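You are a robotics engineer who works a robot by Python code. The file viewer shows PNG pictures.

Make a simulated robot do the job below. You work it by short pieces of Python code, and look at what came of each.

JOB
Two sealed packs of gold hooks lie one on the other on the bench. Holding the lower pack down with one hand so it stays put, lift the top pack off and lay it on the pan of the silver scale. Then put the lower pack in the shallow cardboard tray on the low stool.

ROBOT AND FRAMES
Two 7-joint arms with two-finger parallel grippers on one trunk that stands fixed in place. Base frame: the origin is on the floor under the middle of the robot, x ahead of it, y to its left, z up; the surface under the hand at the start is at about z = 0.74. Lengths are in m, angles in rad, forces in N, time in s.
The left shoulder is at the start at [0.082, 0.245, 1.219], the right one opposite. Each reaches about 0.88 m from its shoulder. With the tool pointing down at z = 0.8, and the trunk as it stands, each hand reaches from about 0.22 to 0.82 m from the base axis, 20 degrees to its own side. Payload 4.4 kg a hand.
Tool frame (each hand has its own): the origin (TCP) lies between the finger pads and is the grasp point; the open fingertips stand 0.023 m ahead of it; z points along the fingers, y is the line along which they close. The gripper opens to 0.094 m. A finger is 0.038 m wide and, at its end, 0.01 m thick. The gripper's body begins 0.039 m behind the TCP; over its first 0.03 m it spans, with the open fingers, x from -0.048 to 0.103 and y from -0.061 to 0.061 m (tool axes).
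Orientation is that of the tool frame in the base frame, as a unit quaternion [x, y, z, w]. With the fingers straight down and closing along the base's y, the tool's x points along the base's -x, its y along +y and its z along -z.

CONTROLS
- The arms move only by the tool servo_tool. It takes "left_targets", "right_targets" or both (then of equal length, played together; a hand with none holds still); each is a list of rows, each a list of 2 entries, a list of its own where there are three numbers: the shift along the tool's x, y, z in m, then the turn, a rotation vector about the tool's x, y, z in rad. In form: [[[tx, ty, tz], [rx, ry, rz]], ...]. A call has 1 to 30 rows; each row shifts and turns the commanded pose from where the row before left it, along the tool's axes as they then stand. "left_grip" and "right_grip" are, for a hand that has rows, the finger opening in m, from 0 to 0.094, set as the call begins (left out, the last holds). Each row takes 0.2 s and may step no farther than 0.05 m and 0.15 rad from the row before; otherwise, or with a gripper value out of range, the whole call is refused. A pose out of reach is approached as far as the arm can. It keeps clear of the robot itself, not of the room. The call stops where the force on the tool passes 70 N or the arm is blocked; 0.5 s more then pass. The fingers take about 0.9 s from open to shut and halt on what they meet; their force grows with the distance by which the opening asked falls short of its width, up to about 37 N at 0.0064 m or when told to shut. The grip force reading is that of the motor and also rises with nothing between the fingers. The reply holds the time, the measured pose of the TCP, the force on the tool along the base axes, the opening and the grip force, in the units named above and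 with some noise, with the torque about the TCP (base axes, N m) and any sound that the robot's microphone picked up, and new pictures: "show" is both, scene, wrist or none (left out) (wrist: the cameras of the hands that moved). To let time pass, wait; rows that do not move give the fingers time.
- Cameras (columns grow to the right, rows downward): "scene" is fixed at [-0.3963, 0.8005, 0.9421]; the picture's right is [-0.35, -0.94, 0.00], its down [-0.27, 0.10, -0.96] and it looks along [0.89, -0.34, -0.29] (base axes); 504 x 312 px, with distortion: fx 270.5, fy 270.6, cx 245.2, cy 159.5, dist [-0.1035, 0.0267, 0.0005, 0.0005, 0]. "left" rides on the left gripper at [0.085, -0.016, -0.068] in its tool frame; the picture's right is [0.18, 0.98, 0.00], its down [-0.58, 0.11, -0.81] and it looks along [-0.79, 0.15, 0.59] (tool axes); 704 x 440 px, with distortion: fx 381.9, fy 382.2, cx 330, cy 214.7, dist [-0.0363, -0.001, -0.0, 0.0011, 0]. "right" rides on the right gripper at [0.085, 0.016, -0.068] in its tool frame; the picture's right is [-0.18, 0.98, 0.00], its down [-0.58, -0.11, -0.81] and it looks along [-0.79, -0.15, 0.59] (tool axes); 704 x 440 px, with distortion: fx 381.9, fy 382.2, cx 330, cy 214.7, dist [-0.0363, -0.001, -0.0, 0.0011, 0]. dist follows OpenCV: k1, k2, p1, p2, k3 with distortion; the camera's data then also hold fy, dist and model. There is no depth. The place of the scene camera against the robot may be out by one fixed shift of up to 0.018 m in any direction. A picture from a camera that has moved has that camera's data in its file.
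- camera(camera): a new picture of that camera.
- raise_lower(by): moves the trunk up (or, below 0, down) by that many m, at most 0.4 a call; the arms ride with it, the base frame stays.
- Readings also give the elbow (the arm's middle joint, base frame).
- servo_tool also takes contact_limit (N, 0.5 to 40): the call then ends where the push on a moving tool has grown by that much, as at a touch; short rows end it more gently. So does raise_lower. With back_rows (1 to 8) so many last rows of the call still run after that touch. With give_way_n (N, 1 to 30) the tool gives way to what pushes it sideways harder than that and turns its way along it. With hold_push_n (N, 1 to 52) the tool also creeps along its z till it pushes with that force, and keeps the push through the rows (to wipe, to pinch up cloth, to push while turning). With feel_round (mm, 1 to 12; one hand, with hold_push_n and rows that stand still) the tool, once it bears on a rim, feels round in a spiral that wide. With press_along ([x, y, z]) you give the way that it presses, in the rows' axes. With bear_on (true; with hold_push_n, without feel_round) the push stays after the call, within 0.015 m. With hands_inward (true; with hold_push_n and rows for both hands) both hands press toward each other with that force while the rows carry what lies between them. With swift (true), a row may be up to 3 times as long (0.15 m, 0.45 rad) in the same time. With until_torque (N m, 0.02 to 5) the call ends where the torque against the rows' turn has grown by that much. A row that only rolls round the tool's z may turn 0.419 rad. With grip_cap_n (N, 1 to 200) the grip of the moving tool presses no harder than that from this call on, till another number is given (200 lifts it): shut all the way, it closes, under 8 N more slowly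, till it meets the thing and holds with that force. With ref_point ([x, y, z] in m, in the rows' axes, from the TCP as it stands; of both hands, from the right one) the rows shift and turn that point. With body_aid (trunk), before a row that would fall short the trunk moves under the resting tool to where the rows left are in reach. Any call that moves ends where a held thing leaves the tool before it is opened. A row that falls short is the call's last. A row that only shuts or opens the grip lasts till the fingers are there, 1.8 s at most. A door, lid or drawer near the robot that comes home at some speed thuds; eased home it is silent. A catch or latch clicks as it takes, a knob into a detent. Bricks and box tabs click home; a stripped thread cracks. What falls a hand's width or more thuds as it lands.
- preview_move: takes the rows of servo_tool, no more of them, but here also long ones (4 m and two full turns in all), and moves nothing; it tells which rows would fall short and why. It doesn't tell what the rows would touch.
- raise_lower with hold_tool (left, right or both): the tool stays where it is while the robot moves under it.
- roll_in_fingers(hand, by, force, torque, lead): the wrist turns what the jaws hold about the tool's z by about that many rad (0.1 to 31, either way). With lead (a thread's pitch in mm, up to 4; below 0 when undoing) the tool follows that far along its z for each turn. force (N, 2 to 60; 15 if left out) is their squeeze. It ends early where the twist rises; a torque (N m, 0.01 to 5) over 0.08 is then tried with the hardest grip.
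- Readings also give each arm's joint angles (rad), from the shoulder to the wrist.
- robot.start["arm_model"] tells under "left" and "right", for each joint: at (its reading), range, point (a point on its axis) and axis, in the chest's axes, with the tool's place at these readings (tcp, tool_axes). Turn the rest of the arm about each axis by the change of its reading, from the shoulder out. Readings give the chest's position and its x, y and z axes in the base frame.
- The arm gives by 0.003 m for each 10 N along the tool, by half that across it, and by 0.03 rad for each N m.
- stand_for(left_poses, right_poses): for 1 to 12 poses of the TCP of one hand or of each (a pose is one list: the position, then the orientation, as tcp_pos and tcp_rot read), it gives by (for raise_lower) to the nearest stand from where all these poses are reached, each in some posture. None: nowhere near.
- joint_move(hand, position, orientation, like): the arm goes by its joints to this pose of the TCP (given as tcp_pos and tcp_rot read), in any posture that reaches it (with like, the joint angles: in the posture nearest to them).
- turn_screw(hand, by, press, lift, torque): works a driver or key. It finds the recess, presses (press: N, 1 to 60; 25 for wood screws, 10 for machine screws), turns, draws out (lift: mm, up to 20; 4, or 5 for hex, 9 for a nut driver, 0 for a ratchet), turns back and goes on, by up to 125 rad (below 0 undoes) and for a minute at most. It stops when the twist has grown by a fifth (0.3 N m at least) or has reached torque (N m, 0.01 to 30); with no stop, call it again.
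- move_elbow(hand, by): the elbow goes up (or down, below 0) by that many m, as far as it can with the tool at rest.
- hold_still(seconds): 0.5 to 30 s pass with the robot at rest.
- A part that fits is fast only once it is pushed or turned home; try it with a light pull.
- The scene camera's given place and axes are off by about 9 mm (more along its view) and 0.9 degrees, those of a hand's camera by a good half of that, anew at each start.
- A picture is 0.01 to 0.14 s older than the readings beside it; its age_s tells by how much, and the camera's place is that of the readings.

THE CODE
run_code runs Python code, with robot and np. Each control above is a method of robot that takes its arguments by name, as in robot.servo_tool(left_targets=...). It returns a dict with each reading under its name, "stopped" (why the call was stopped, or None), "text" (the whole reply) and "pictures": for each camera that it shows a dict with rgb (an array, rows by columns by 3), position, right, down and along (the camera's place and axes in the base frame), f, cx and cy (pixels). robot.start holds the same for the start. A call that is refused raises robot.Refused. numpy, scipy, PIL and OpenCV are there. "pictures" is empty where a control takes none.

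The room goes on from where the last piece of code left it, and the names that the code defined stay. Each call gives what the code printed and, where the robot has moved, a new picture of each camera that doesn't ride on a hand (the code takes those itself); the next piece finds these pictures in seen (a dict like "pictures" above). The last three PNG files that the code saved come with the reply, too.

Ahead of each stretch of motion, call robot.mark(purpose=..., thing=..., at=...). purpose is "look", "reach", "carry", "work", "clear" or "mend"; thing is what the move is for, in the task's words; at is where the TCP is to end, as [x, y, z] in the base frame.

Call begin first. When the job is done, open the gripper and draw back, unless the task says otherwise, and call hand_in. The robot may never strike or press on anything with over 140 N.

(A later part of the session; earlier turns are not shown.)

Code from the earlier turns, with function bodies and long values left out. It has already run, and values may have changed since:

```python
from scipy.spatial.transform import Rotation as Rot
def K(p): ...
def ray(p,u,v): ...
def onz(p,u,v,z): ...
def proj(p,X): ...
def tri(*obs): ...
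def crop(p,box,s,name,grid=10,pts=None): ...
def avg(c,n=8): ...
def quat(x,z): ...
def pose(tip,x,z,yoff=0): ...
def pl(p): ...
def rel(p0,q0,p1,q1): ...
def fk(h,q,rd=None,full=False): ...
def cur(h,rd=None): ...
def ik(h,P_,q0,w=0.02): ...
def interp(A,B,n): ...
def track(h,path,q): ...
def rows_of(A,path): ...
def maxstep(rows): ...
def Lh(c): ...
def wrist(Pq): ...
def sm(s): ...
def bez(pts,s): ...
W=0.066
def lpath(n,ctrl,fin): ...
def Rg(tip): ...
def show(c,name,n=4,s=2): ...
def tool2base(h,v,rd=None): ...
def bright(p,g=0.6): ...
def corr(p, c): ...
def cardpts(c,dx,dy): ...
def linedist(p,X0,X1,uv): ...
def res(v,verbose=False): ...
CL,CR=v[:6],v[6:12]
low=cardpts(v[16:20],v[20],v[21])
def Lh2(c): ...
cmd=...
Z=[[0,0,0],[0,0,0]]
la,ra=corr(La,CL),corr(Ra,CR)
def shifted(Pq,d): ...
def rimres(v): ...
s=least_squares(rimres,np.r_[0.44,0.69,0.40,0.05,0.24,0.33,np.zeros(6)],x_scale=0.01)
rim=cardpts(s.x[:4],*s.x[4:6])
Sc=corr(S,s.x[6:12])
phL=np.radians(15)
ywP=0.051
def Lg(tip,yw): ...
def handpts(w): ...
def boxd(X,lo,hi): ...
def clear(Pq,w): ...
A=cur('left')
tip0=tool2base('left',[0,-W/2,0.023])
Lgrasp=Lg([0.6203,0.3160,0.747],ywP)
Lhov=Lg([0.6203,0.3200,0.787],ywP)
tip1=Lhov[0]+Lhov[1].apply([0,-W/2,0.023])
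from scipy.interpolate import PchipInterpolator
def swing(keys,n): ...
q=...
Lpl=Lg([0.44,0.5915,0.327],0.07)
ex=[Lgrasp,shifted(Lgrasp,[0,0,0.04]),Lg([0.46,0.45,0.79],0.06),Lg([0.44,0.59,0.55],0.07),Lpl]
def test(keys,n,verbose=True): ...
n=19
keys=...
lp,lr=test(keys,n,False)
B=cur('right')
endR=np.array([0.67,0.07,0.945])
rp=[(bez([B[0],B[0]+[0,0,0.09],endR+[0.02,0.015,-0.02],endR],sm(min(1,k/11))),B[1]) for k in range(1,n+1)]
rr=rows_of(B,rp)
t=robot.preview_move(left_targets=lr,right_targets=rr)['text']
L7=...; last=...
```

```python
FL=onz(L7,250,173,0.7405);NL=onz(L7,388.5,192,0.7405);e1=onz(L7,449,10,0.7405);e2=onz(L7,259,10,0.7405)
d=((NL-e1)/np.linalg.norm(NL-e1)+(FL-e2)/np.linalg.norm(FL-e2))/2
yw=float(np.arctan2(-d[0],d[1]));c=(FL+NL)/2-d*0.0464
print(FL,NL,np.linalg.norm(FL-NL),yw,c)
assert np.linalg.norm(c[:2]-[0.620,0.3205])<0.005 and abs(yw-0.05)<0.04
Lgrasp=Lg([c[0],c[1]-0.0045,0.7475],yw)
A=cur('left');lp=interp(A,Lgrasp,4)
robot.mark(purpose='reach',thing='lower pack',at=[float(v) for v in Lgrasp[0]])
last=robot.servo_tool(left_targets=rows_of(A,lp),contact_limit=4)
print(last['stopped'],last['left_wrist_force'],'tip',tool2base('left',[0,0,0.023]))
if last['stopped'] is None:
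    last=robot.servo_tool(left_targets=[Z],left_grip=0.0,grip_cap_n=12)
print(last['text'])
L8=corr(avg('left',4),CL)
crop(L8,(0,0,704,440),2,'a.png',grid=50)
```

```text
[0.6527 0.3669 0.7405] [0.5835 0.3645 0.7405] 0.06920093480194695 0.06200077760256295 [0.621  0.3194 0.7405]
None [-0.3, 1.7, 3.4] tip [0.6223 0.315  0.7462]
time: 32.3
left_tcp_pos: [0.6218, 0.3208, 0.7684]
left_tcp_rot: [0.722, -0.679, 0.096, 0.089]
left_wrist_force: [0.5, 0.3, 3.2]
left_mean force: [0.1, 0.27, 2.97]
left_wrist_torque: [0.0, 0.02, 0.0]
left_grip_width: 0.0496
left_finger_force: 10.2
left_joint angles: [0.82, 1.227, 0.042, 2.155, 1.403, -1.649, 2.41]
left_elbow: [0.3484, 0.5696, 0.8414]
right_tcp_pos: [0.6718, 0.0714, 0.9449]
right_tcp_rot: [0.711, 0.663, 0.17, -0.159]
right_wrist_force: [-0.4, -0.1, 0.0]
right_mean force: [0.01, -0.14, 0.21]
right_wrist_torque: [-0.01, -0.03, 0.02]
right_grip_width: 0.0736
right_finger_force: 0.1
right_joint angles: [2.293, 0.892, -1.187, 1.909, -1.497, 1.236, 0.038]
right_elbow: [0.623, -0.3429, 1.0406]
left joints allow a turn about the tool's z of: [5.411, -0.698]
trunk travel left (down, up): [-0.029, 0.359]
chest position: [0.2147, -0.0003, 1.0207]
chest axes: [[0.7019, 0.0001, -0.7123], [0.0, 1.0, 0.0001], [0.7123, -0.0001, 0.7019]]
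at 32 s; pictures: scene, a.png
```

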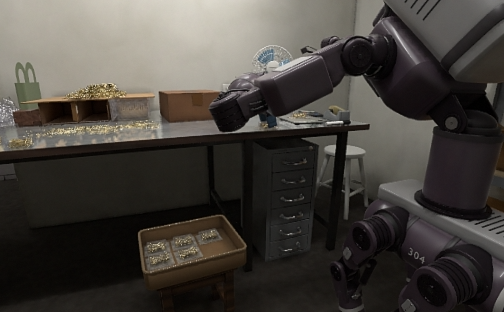

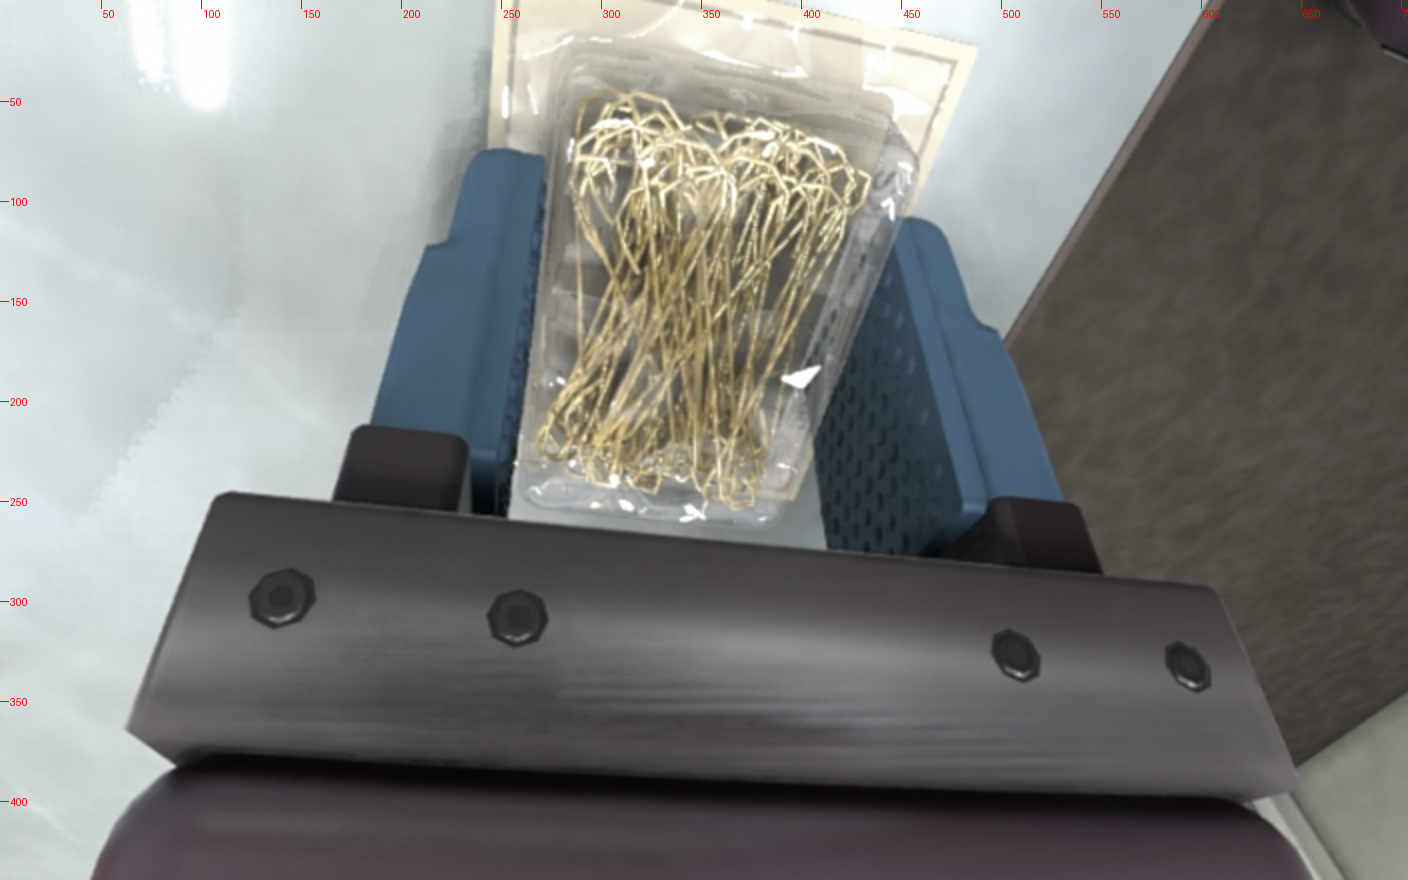

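```python
rdG2=last
A=cur('left');p0=A[0]
ks=np.array([0,2,4,8,12,17,22])/22
kp=np.array([p0,p0+[0,0,0.018],[0.603,0.345,0.815],[0.505,0.465,0.815],[0.445,0.56,0.73],[0.438,0.594,0.55],[0.438,0.597,0.445]])
from scipy.interpolate import CubicSpline
f=CubicSpline(ks,kp,bc_type='clamped');n=24
dyaw=0.07-yw
lp=[(f(k/n),Rot.from_euler('z',dyaw*k/n)*A[1]) for k in range(1,n+1)]
lr=rows_of(A,lp);print(maxstep(lr))
packpts=A[1].inv().apply(np.array([[c[0]+sx*0.038,c[1]+sy*0.049,0.74] for sx in(-1,1) for sy in (-1,1)])-A[0])
q=np.array(last['left_joint angles']);mins=[]
for Pq in lp:
    q,e=ik('left',Pq,q)
    cl=clear(Pq,0.05)[:2];pk=boxd(Pq[0]+Pq[1].apply(packpts),[0.555,-1,0.71],[1.5,2,0.74]);mins.append(min(*cl,pk))
    print(Pq[0],round(e,3),cl,round(pk,3),fk('left',q,full=True)[2][3])
down=shifted(lp[-1],[0,0,-0.105])
t=robot.preview_move(left_targets=lr+rows_of(lp[-1],[down]))['text'];print(t)
```

```text
(np.float64(0.039319064312512156), np.float64(0.0003333009332268131))
[0.6225 0.3199 0.7729] 0.0 [0.0052 0.0575] 0.005 [0.3529 0.5671 0.8447]
[0.6222 0.3202 0.784 ] 0.0 [0.0163 0.0686] 0.016 [0.3555 0.5685 0.8495]
[0.618  0.326  0.7978] 0.0 [0.0301 0.0824] 0.029 [0.3524 0.5728 0.8568]
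[0.6081 0.3386 0.811 ] 0.0 [0.0432 0.0956] 0.043 [0.3403 0.5792 0.8637]
[0.5919 0.3584 0.8206] 0.0 [0.0529 0.1052] 0.052 [0.3177 0.5853 0.8649]
[0.5705 0.384  0.8255] 0.0 [0.0579 0.1102] 0.057 [0.2866 0.5882 0.8587]
[0.5463 0.4131 0.8256] 0.0 [0.058  0.1104] 0.057 [0.2512 0.5871 0.849 ]
[0.5217 0.4435 0.8212] 0.0 [0.0536 0.1059] 0.053 [0.2152 0.5825 0.8401]
[0.4992 0.4727 0.8121] 0.0 [0.0492 0.0969] 0.047 [0.1824 0.5757 0.8336]
[0.4805 0.4992 0.7985] 0.0 [0.0504 0.0851] 0.048 [0.1551 0.5681 0.8293]
[0.4654 0.5226 0.7806] 0.0 [0.0561 0.073 ] 0.054 [0.1336 0.5604 0.826 ]
[0.4539 0.5425 0.7586] 0.0 [0.0582 0.0618] 0.064 [0.1178 0.553  0.8226]
[0.4456 0.5587 0.7326] 0.0 [0.0632 0.0551] 0.072 [0.1072 0.5462 0.8181]
[0.4403 0.5711 0.7029] 0.0 [0.0686 0.053 ] 0.085 [0.1014 0.5397 0.8117]
[0.4376 0.5801 0.6704] 0.0 [0.072  0.0507] 0.105 [0.0998 0.5333 0.8033]
[0.4366 0.5864 0.6363] 0.0 [0.0801 0.052 ] 0.13 [0.1016 0.5269 0.7933]
[0.4368 0.5905 0.6018] 0.0 [0.0992 0.054 ] 0.159 [0.1061 0.5204 0.7823]
[0.4376 0.593  0.5678] 0.0 [0.1244 0.0706] 0.188 [0.1126 0.5138 0.7708]
[0.4382 0.5947 0.5357] 0.0 [0.1514 0.0953] 0.218 [0.1202 0.5073 0.7597]
[0.4385 0.5958 0.5065] 0.0 [0.1776 0.121 ] 0.245 [0.1283 0.5011 0.7497]
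[0.4385 0.5965 0.4815] 0.0 [0.2008 0.1441] 0.269 [0.1362 0.4957 0.7411]
[0.4383 0.5968 0.4621] 0.0 [0.2191 0.1624] 0.287 [0.1431 0.4913 0.7345]
[0.4381 0.597  0.4495] 0.0 [0.2311 0.1745] 0.3 [0.1479 0.4885 0.7303]
[0.438 0.597 0.445] 0.0 [0.2354 0.1788] 0.304 [0.1497 0.4874 0.7288]
every row is in reach
at 32 s; pictures: scene
```

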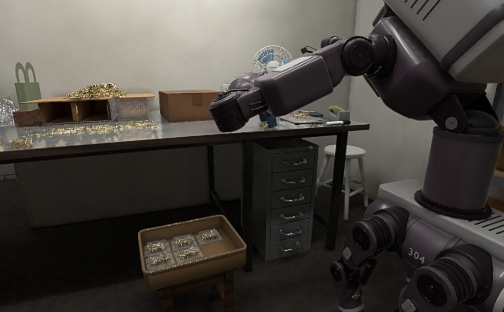

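```python
robot.mark(purpose='carry',thing='lower pack to the cardboard tray',at=[0.438,0.597,0.349])
last=robot.servo_tool(left_targets=lr);cmd['left']=lp[-1]
print(last['text'])
L9=corr(avg('left',4),CL)
slot=cardpts([0.438,0.596,0.32,0.07],0.07,0.093)
crop(L9,(0,0,704,440),2,'a.png',grid=50,pts=proj(L9,list(slot.values())+list(rim.values())))
S9=corr(avg('scene',4),s.x[6:12]) if False else avg('scene',4)
S9c=dict(Sc);S9c['rgb']=S9['rgb']
crop(bright(S9c),(125,150,285,312),6,'b.png',pts=proj(S9c,list(slot.values())))
```

```text
time: 37.4
left_tcp_pos: [0.4353, 0.5954, 0.4474]
left_tcp_rot: [0.724, -0.677, 0.096, 0.092]
left_wrist_force: [-0.3, 0.3, -0.6]
left_wrist_torque: [-0.02, -0.01, -0.02]
left_grip_width: 0.0496
left_finger_force: 10.3
left_joint angles: [0.269, 0.792, 0.356, 1.384, 1.164, -1.253, 1.213]
left_elbow: [0.1464, 0.5128, 0.7546]
right_tcp_pos: [0.6719, 0.0715, 0.9449]
right_tcp_rot: [0.711, 0.663, 0.17, -0.159]
right_wrist_force: [-0.2, 0.0, -0.4]
right_wrist_torque: [0.04, 0.01, -0.05]
right_grip_width: 0.0736
right_finger_force: 0.1
right_joint angles: [2.297, 0.892, -1.19, 1.909, -1.496, 1.232, 0.038]
right_elbow: [0.6224, -0.3442, 1.0402]
left joints allow a turn about the tool's z of: [4.189, -3.316]
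trunk travel left (down, up): [-0.029, 0.359]
chest position: [0.2147, -0.0002, 1.0208]
chest axes: [[0.7021, 0.0, -0.712], [0.0, 1.0, 0.0], [0.712, 0.0, 0.7021]]
at 37 s; pictures: scene, a.png, b.png
```

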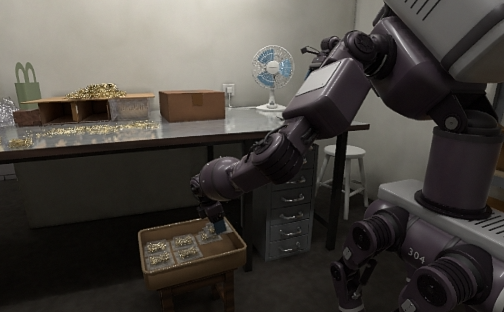

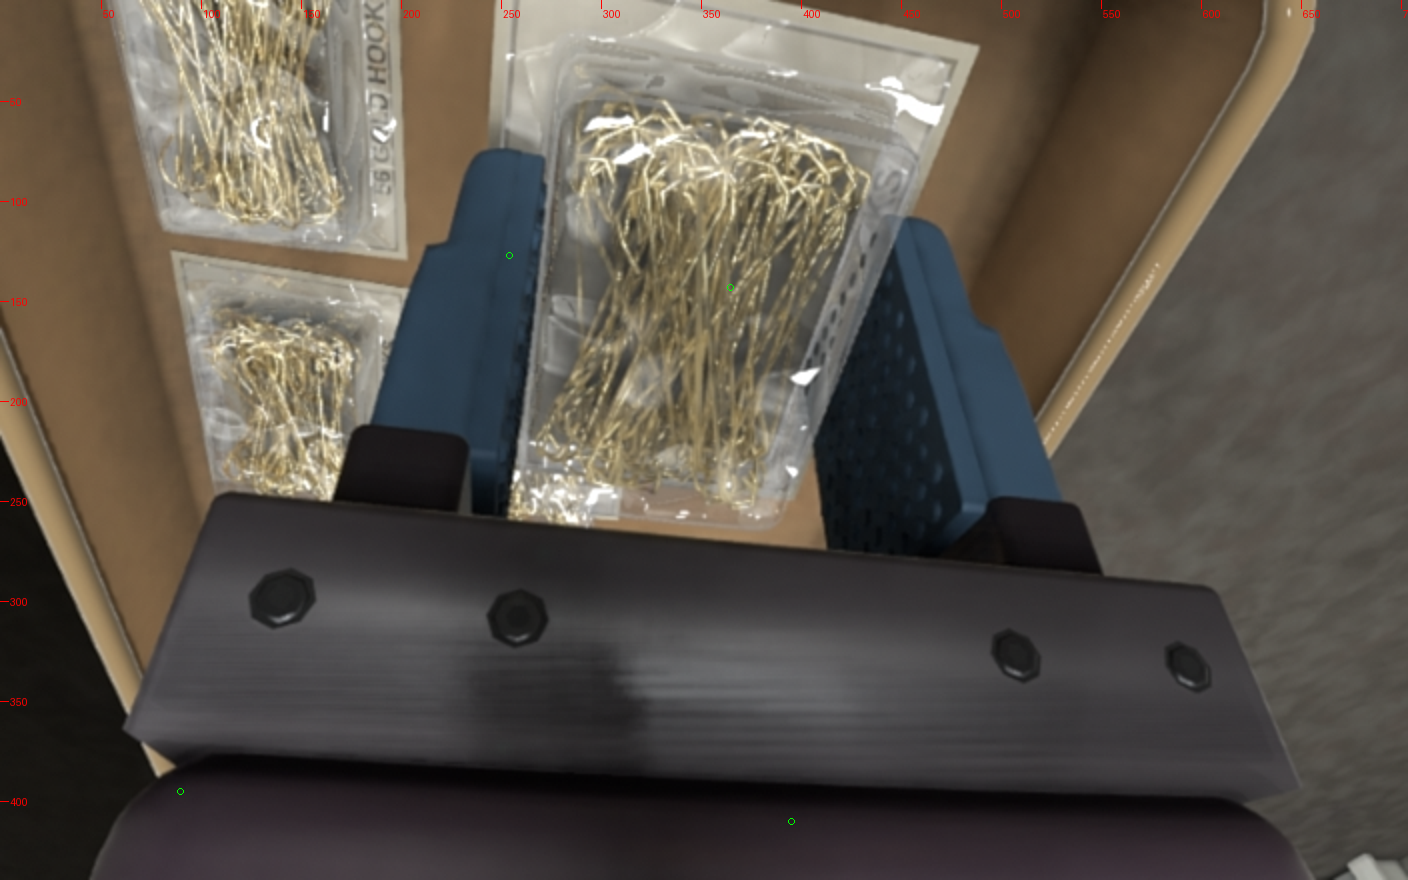

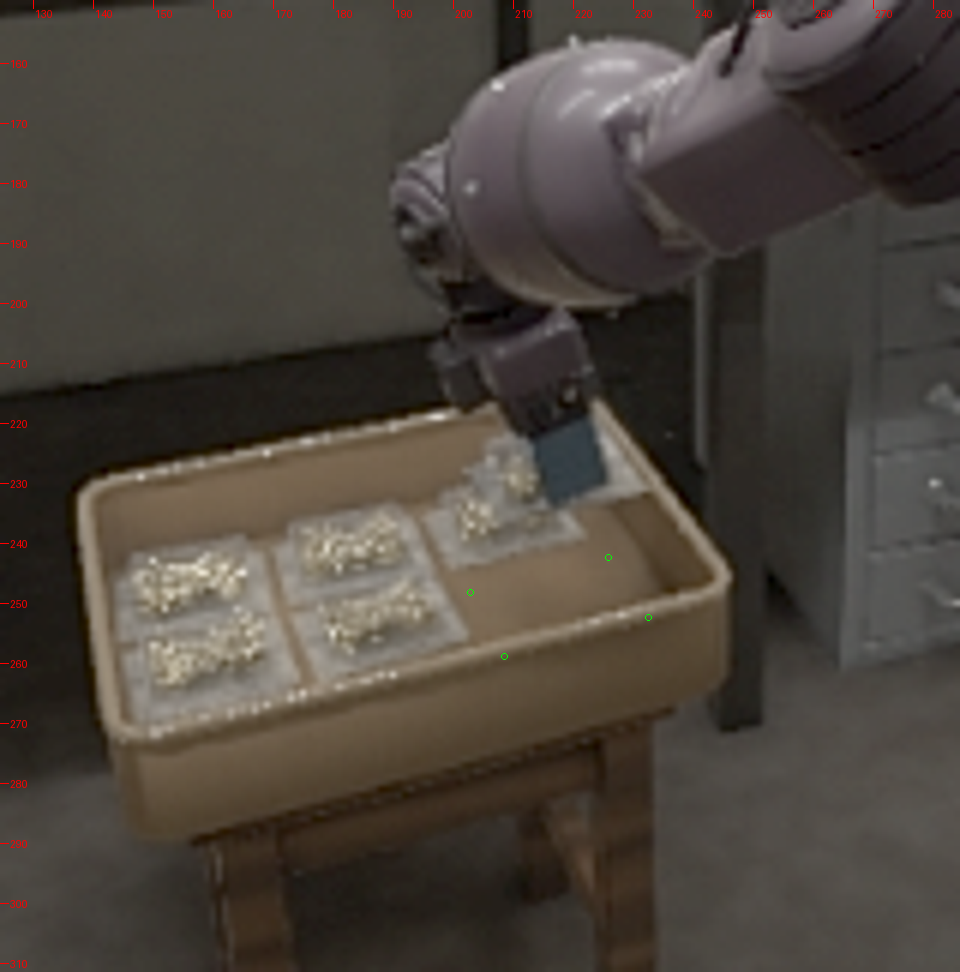

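```python
for z in (0.315,0.32,0.325,0.33,0.335):
    a,b=onz(L9,80.5,114,z),onz(L9,202.5,129,z);c2=onz(L9,85,125,z);d2=onz(L9,309,258,z)
    print(z,a[:2],b[:2],np.linalg.norm(a-b).round(4),c2[:2],d2[:2],'near wall foot',onz(L9,500,115,z)[:2],onz(L9,550,25,z)[:2])
print(tri((L9,202.5,129),(Sc,199.5,244.5)),tri((L9,80.5,114),(la,446.5,22.5)),tri((L9,85,125),(la,449,22.7)))
for z in (0.385,0.39,0.395): print('rim',z,onz(L9,644,5,z),onz(L9,630,50,z),onz(L9,525,210,z),onz(L9,0,185,z))
# held pack's corner against the TCP
Gc=corr(L8,np.zeros(6))
print('held',onz(L8,489,22,0.7405)-cur('left',rdG2)[0],onz(L8,396,249,0.7405)-cur('left',rdG2)[0])
```

```text
0.315 [0.5739 0.6619] [0.5011 0.6557] 0.0731 [0.5722 0.6689] [0.4113 0.7526] near wall foot [0.3204 0.6033] [0.3199 0.5481]
0.32 [0.5714 0.659 ] [0.5002 0.653 ] 0.0714 [0.5696 0.6659] [0.4124 0.7477] near wall foot [0.3235 0.6018] [0.3231 0.5478]
0.325 [0.5688 0.6562] [0.4993 0.6503] 0.0698 [0.5671 0.6629] [0.4135 0.7428] near wall foot [0.3266 0.6002] [0.3262 0.5475]
0.33 [0.5663 0.6533] [0.4984 0.6476] 0.0681 [0.5646 0.6599] [0.4146 0.738 ] near wall foot [0.3298 0.5987] [0.3294 0.5473]
0.335 [0.5637 0.6505] [0.4974 0.6449] 0.0665 [0.5621 0.6569] [0.4157 0.7331] near wall foot [0.3329 0.5972] [0.3325 0.547 ]
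(array([0.4999, 0.6526, 0.3193]), [np.float64(0.0008156336365982835), np.float64(0.0008156336365985421)]) (array([0.5691, 0.6574, 0.3231]), [np.float64(0.000654357834712963), np.float64(0.0006543578347130538)]) (array([0.5648, 0.66  , 0.3298]), [np.float64(0.00013887470627344257), np.float64(0.00013887470627336275)])
rim 0.385 [0.3322 0.528  0.385 ] [0.3258 0.5434 0.385 ] [0.3232 0.6265 0.385 ] [0.5804 0.6679 0.385 ]
rim 0.39 [0.3363 0.5282 0.39  ] [0.3302 0.5432 0.39  ] [0.3277 0.6235 0.39  ] [0.5765 0.6635 0.39  ]
rim 0.395 [0.3405 0.5284 0.395 ] [0.3346 0.5429 0.395 ] [0.3322 0.6205 0.395 ] [0.5725 0.6592 0.395 ]
held [-0.032  -0.0501 -0.0279] [-0.0367  0.0424 -0.0279]
at 37 s; pictures: none, as the robot has not moved
```

```python
A=cmd['left'];endp=np.array([0.444,0.5975,0.364])
lp=[(A[0]+(endp-A[0])*np.array([min(1,1.6*s_),min(1,1.6*s_),s_]),A[1]) for s_ in (0.15,0.42,0.7,0.9,1.0)]
last=robot.servo_tool(left_targets=rows_of(A,lp));cmd['left']=lp[-1]
print(last['stopped'],last['left_tcp_pos'],last['left_wrist_force'])
if last['stopped'] is None and abs(last['left_wrist_force'][2])<2:
    lp=[shifted(cmd['left'],[0,0,-0.0025*k]) for k in range(1,10)]
    last=robot.servo_tool(left_targets=rows_of(cmd['left'],lp),contact_limit=2)
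print(last['text'])
L10=corr(avg('left',4),CL)
crop(L10,(0,0,704,440),2,'a.png',grid=50)
S9c['rgb']=avg('scene',4)['rgb']
crop(bright(S9c),(125,150,285,312),6,'b.png')
```

```text
None [0.4418, 0.5956, 0.3654] [-0.4, -0.7, -0.9]
time: 40.7
left_tcp_pos: [0.4411, 0.5973, 0.3534]
left_tcp_rot: [0.724, -0.677, 0.096, 0.09]
left_wrist_force: [-0.4, 0.4, 0.4]
left_wrist_torque: [0.09, -0.02, 0.01]
left_grip_width: 0.0496
left_finger_force: 10.6
left_joint angles: [0.475, 0.73, 0.267, 1.002, 1.129, -1.122, 1.011]
left_elbow: [0.2053, 0.484, 0.7157]
right_tcp_pos: [0.6718, 0.0714, 0.9449]
right_tcp_rot: [0.711, 0.663, 0.17, -0.159]
right_wrist_force: [-0.8, 0.6, 0.7]
right_wrist_torque: [-0.04, 0.0, -0.02]
right_grip_width: 0.0736
right_finger_force: 0.1
right_joint angles: [2.295, 0.892, -1.19, 1.909, -1.496, 1.232, 0.038]
right_elbow: [0.6224, -0.3442, 1.0402]
left joints allow a turn about the tool's z of: [4.014, -2.094]
trunk travel left (down, up): [-0.03, 0.358]
chest position: [0.2147, -0.0002, 1.0208]
chest axes: [[0.7021, 0.0, -0.7121], [0.0, 1.0, 0.0], [0.7121, 0.0, 0.7021]]
stopped in row 7 (left hand): the force on the tool changed by as much as was asked; the commanded pose now lies on the row's line, as far along as the tool got
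at 41 s; pictures: scene, a.png, b.png
```

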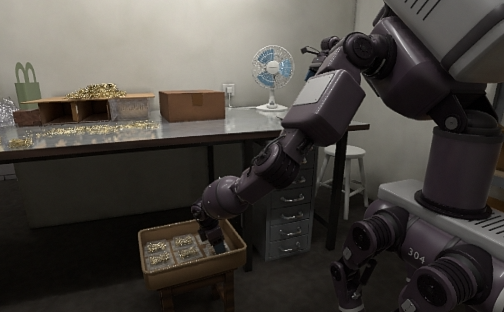

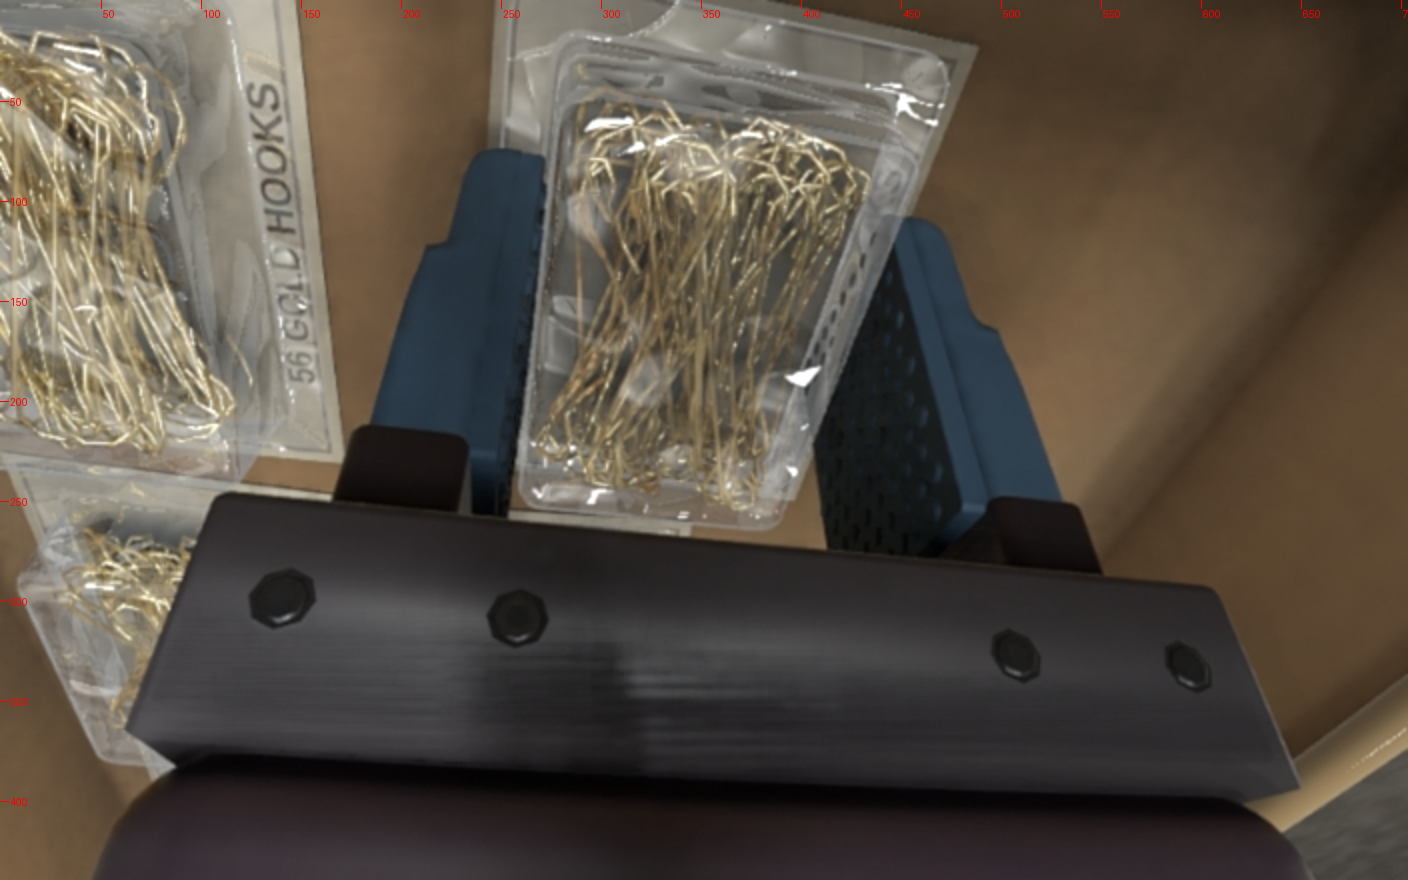

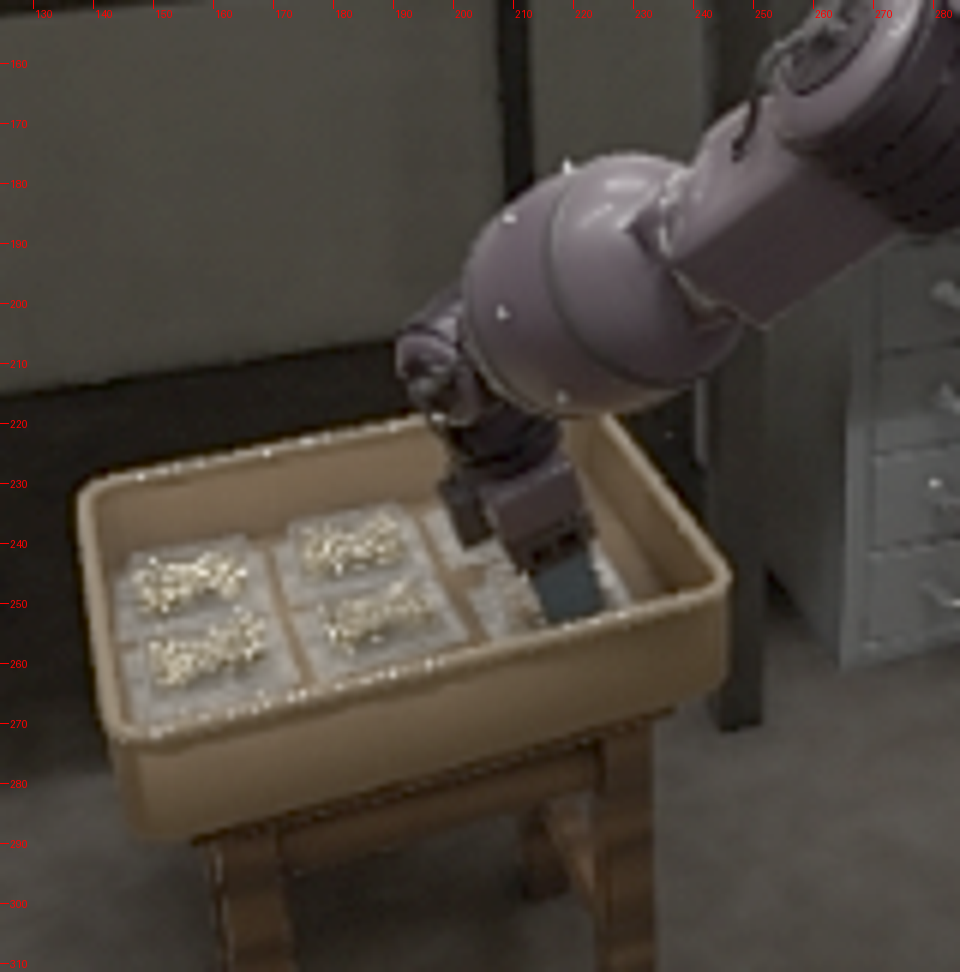

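```python
A=cur('left');endp=np.array([0.42,0.565,0.55])
robot.mark(purpose='clear',thing='lower pack in the tray',at=[float(v) for v in endp])
last=robot.servo_tool(left_targets=[Z],left_grip=0.07)
print(last['left_grip_width'],last['left_wrist_force'])
n=9
lp=[(bez([A[0],A[0]+[0,0,0.11],endp-[0,0,0.04],endp],sm(k/n)),A[1]) for k in range(1,n+1)]
lr=rows_of(A,lp);print(maxstep(lr))
last=robot.servo_tool(left_targets=lr)
print(last['text'])
L11=corr(avg('left',4),CL);R11=avg('right',2)
crop(L11,(0,0,704,440),2,'a.png',grid=0)
crop(R11,(0,0,704,440),2,'b.png',grid=0)
S11=avg('scene',4)
crop(bright(S11,0.75),(0,0,504,312),3,'c.png',grid=0)
```

```text
0.0698 [-0.3, 0.7, -0.2]
(np.float64(0.03582292598283226), np.float64(0.0))
time: 43.8
left_tcp_pos: [0.4205, 0.5652, 0.551]
left_tcp_rot: [0.725, -0.676, 0.095, 0.089]
left_wrist_force: [-0.3, 0.1, -0.3]
left_wrist_torque: [0.02, 0.03, -0.01]
left_grip_width: 0.0698
left_finger_force: 0.1
left_joint angles: [0.066, 0.822, 0.496, 1.775, 1.21, -1.381, 1.428]
left_elbow: [0.0922, 0.5302, 0.8026]
right_tcp_pos: [0.6719, 0.0715, 0.9448]
right_tcp_rot: [0.711, 0.663, 0.17, -0.159]
right_wrist_force: [0.3, 0.2, -0.4]
right_wrist_torque: [0.01, 0.0, -0.01]
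right_grip_width: 0.0736
right_finger_force: 0.0
right_joint angles: [2.295, 0.892, -1.19, 1.909, -1.496, 1.232, 0.038]
right_elbow: [0.6224, -0.3442, 1.0402]
left joints allow a turn about the tool's z of: [4.538, -2.094]
trunk travel left (down, up): [-0.03, 0.358]
chest position: [0.2148, -0.0002, 1.0208]
chest axes: [[0.7021, 0.0, -0.7121], [0.0, 1.0, 0.0], [0.7121, 0.0, 0.7021]]
at 44 s; pictures: scene, a.png, b.png, c.png
```

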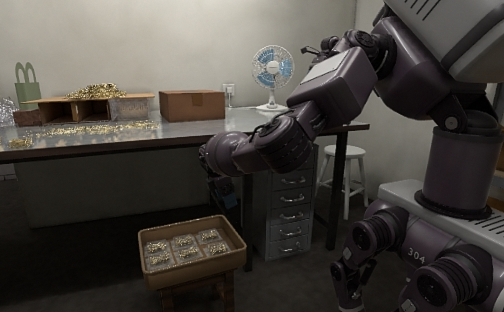

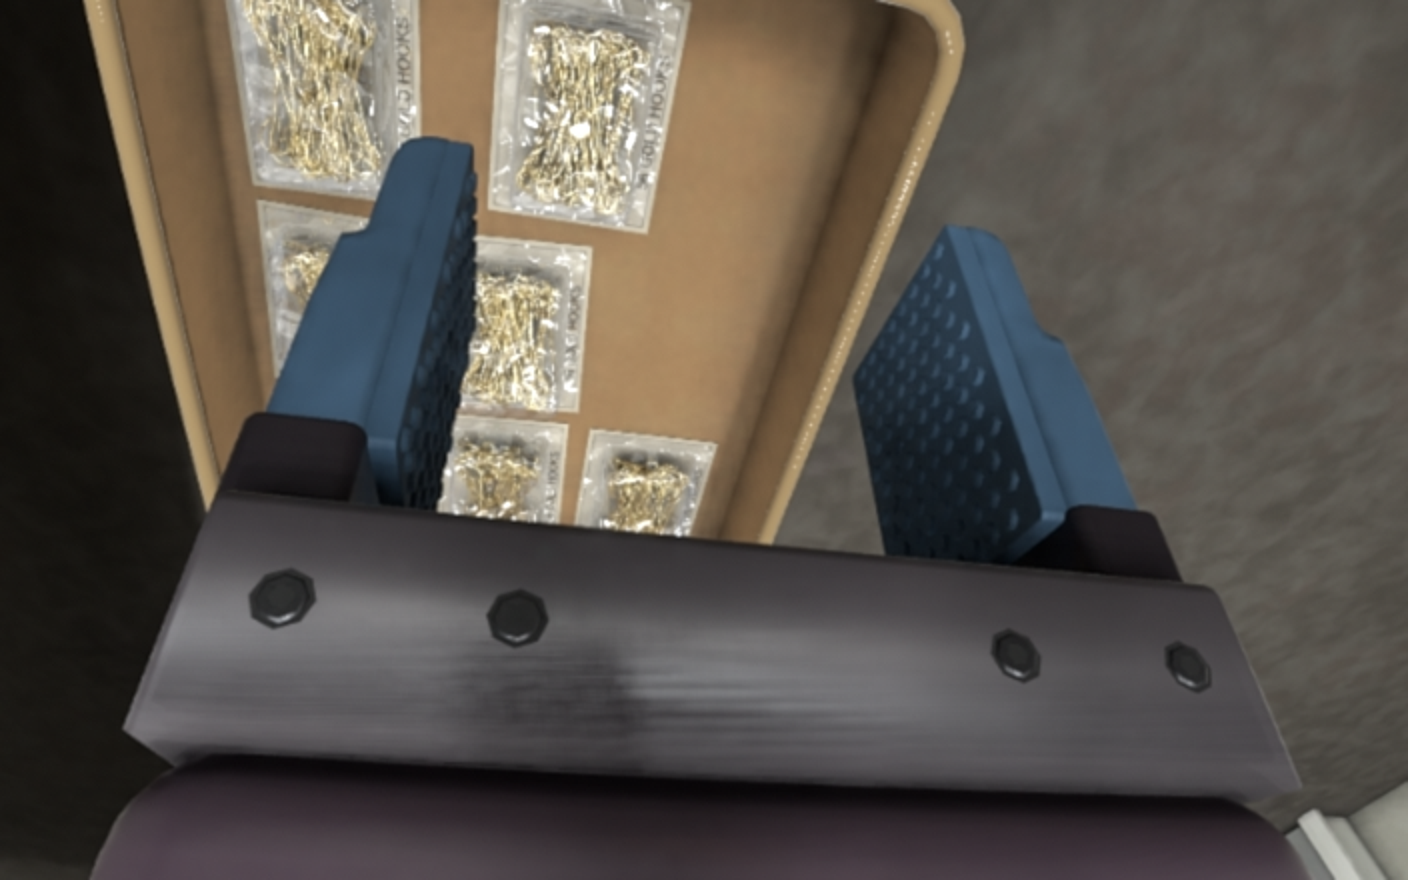

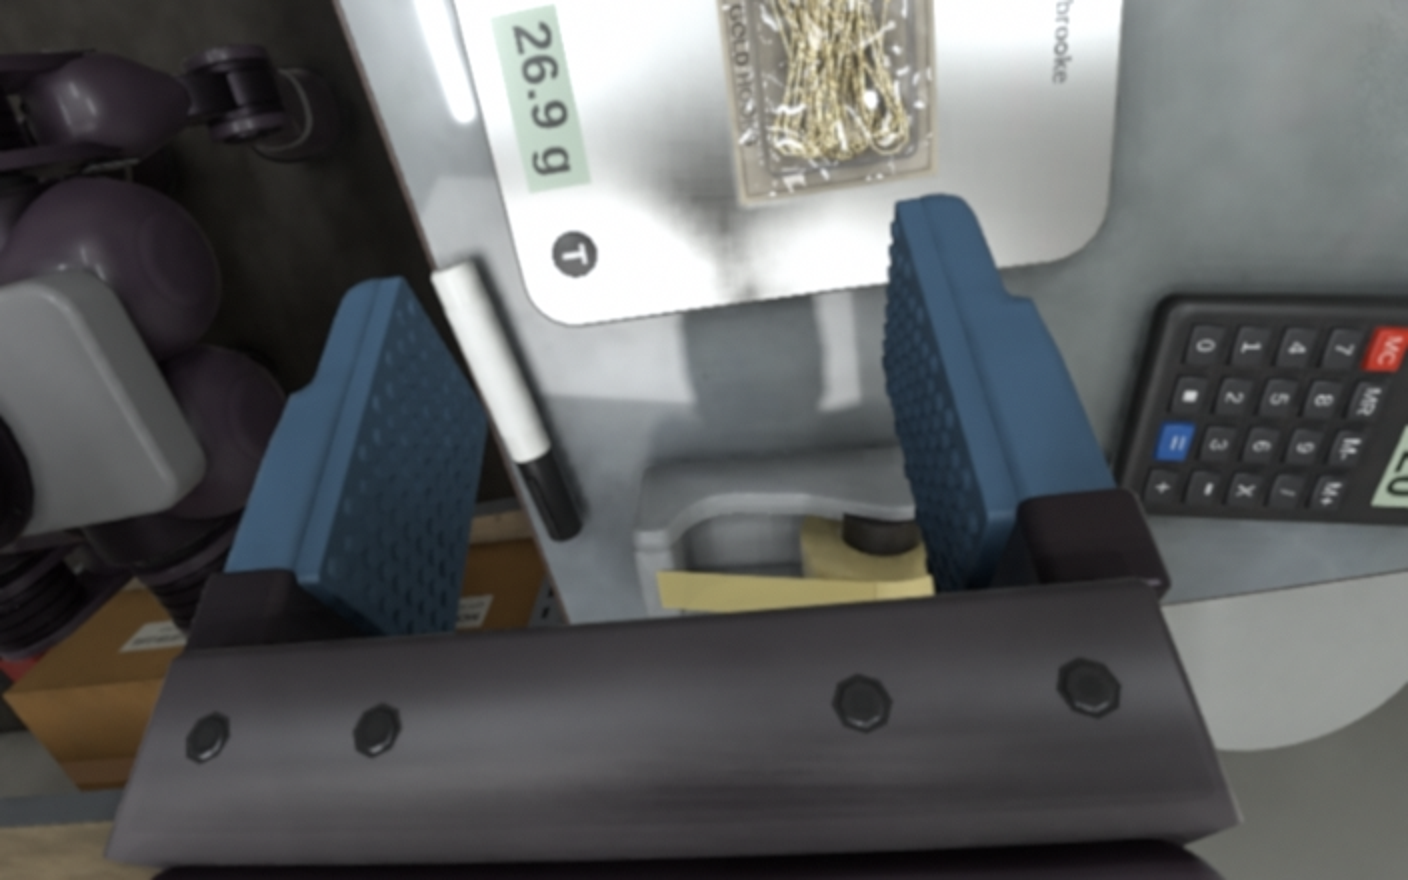

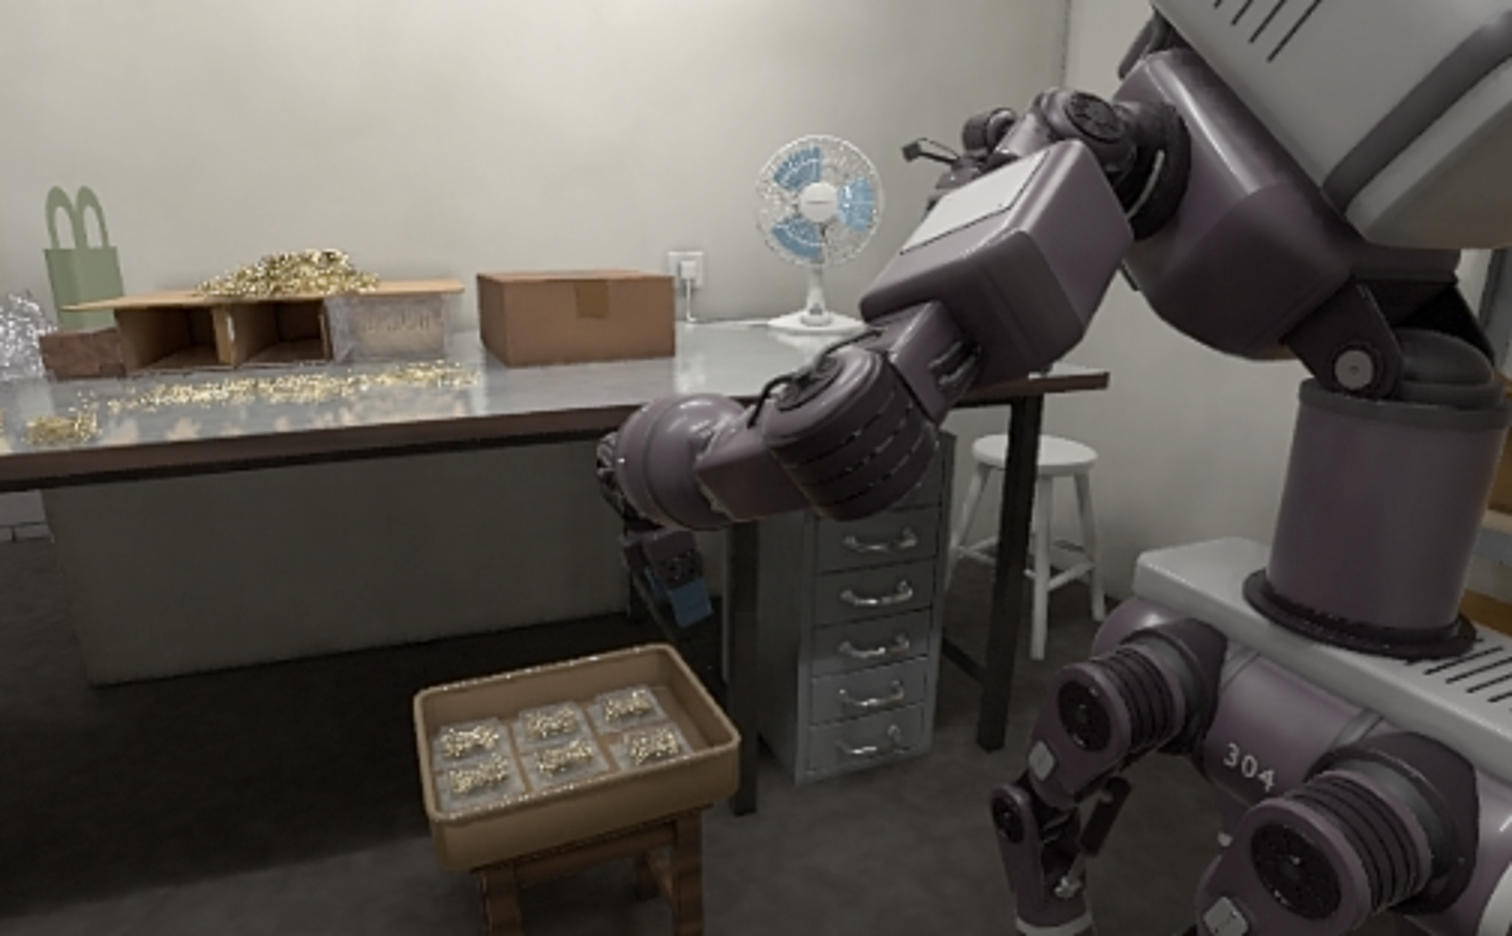

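Request:
hand_in()

```text
Handed in.
```

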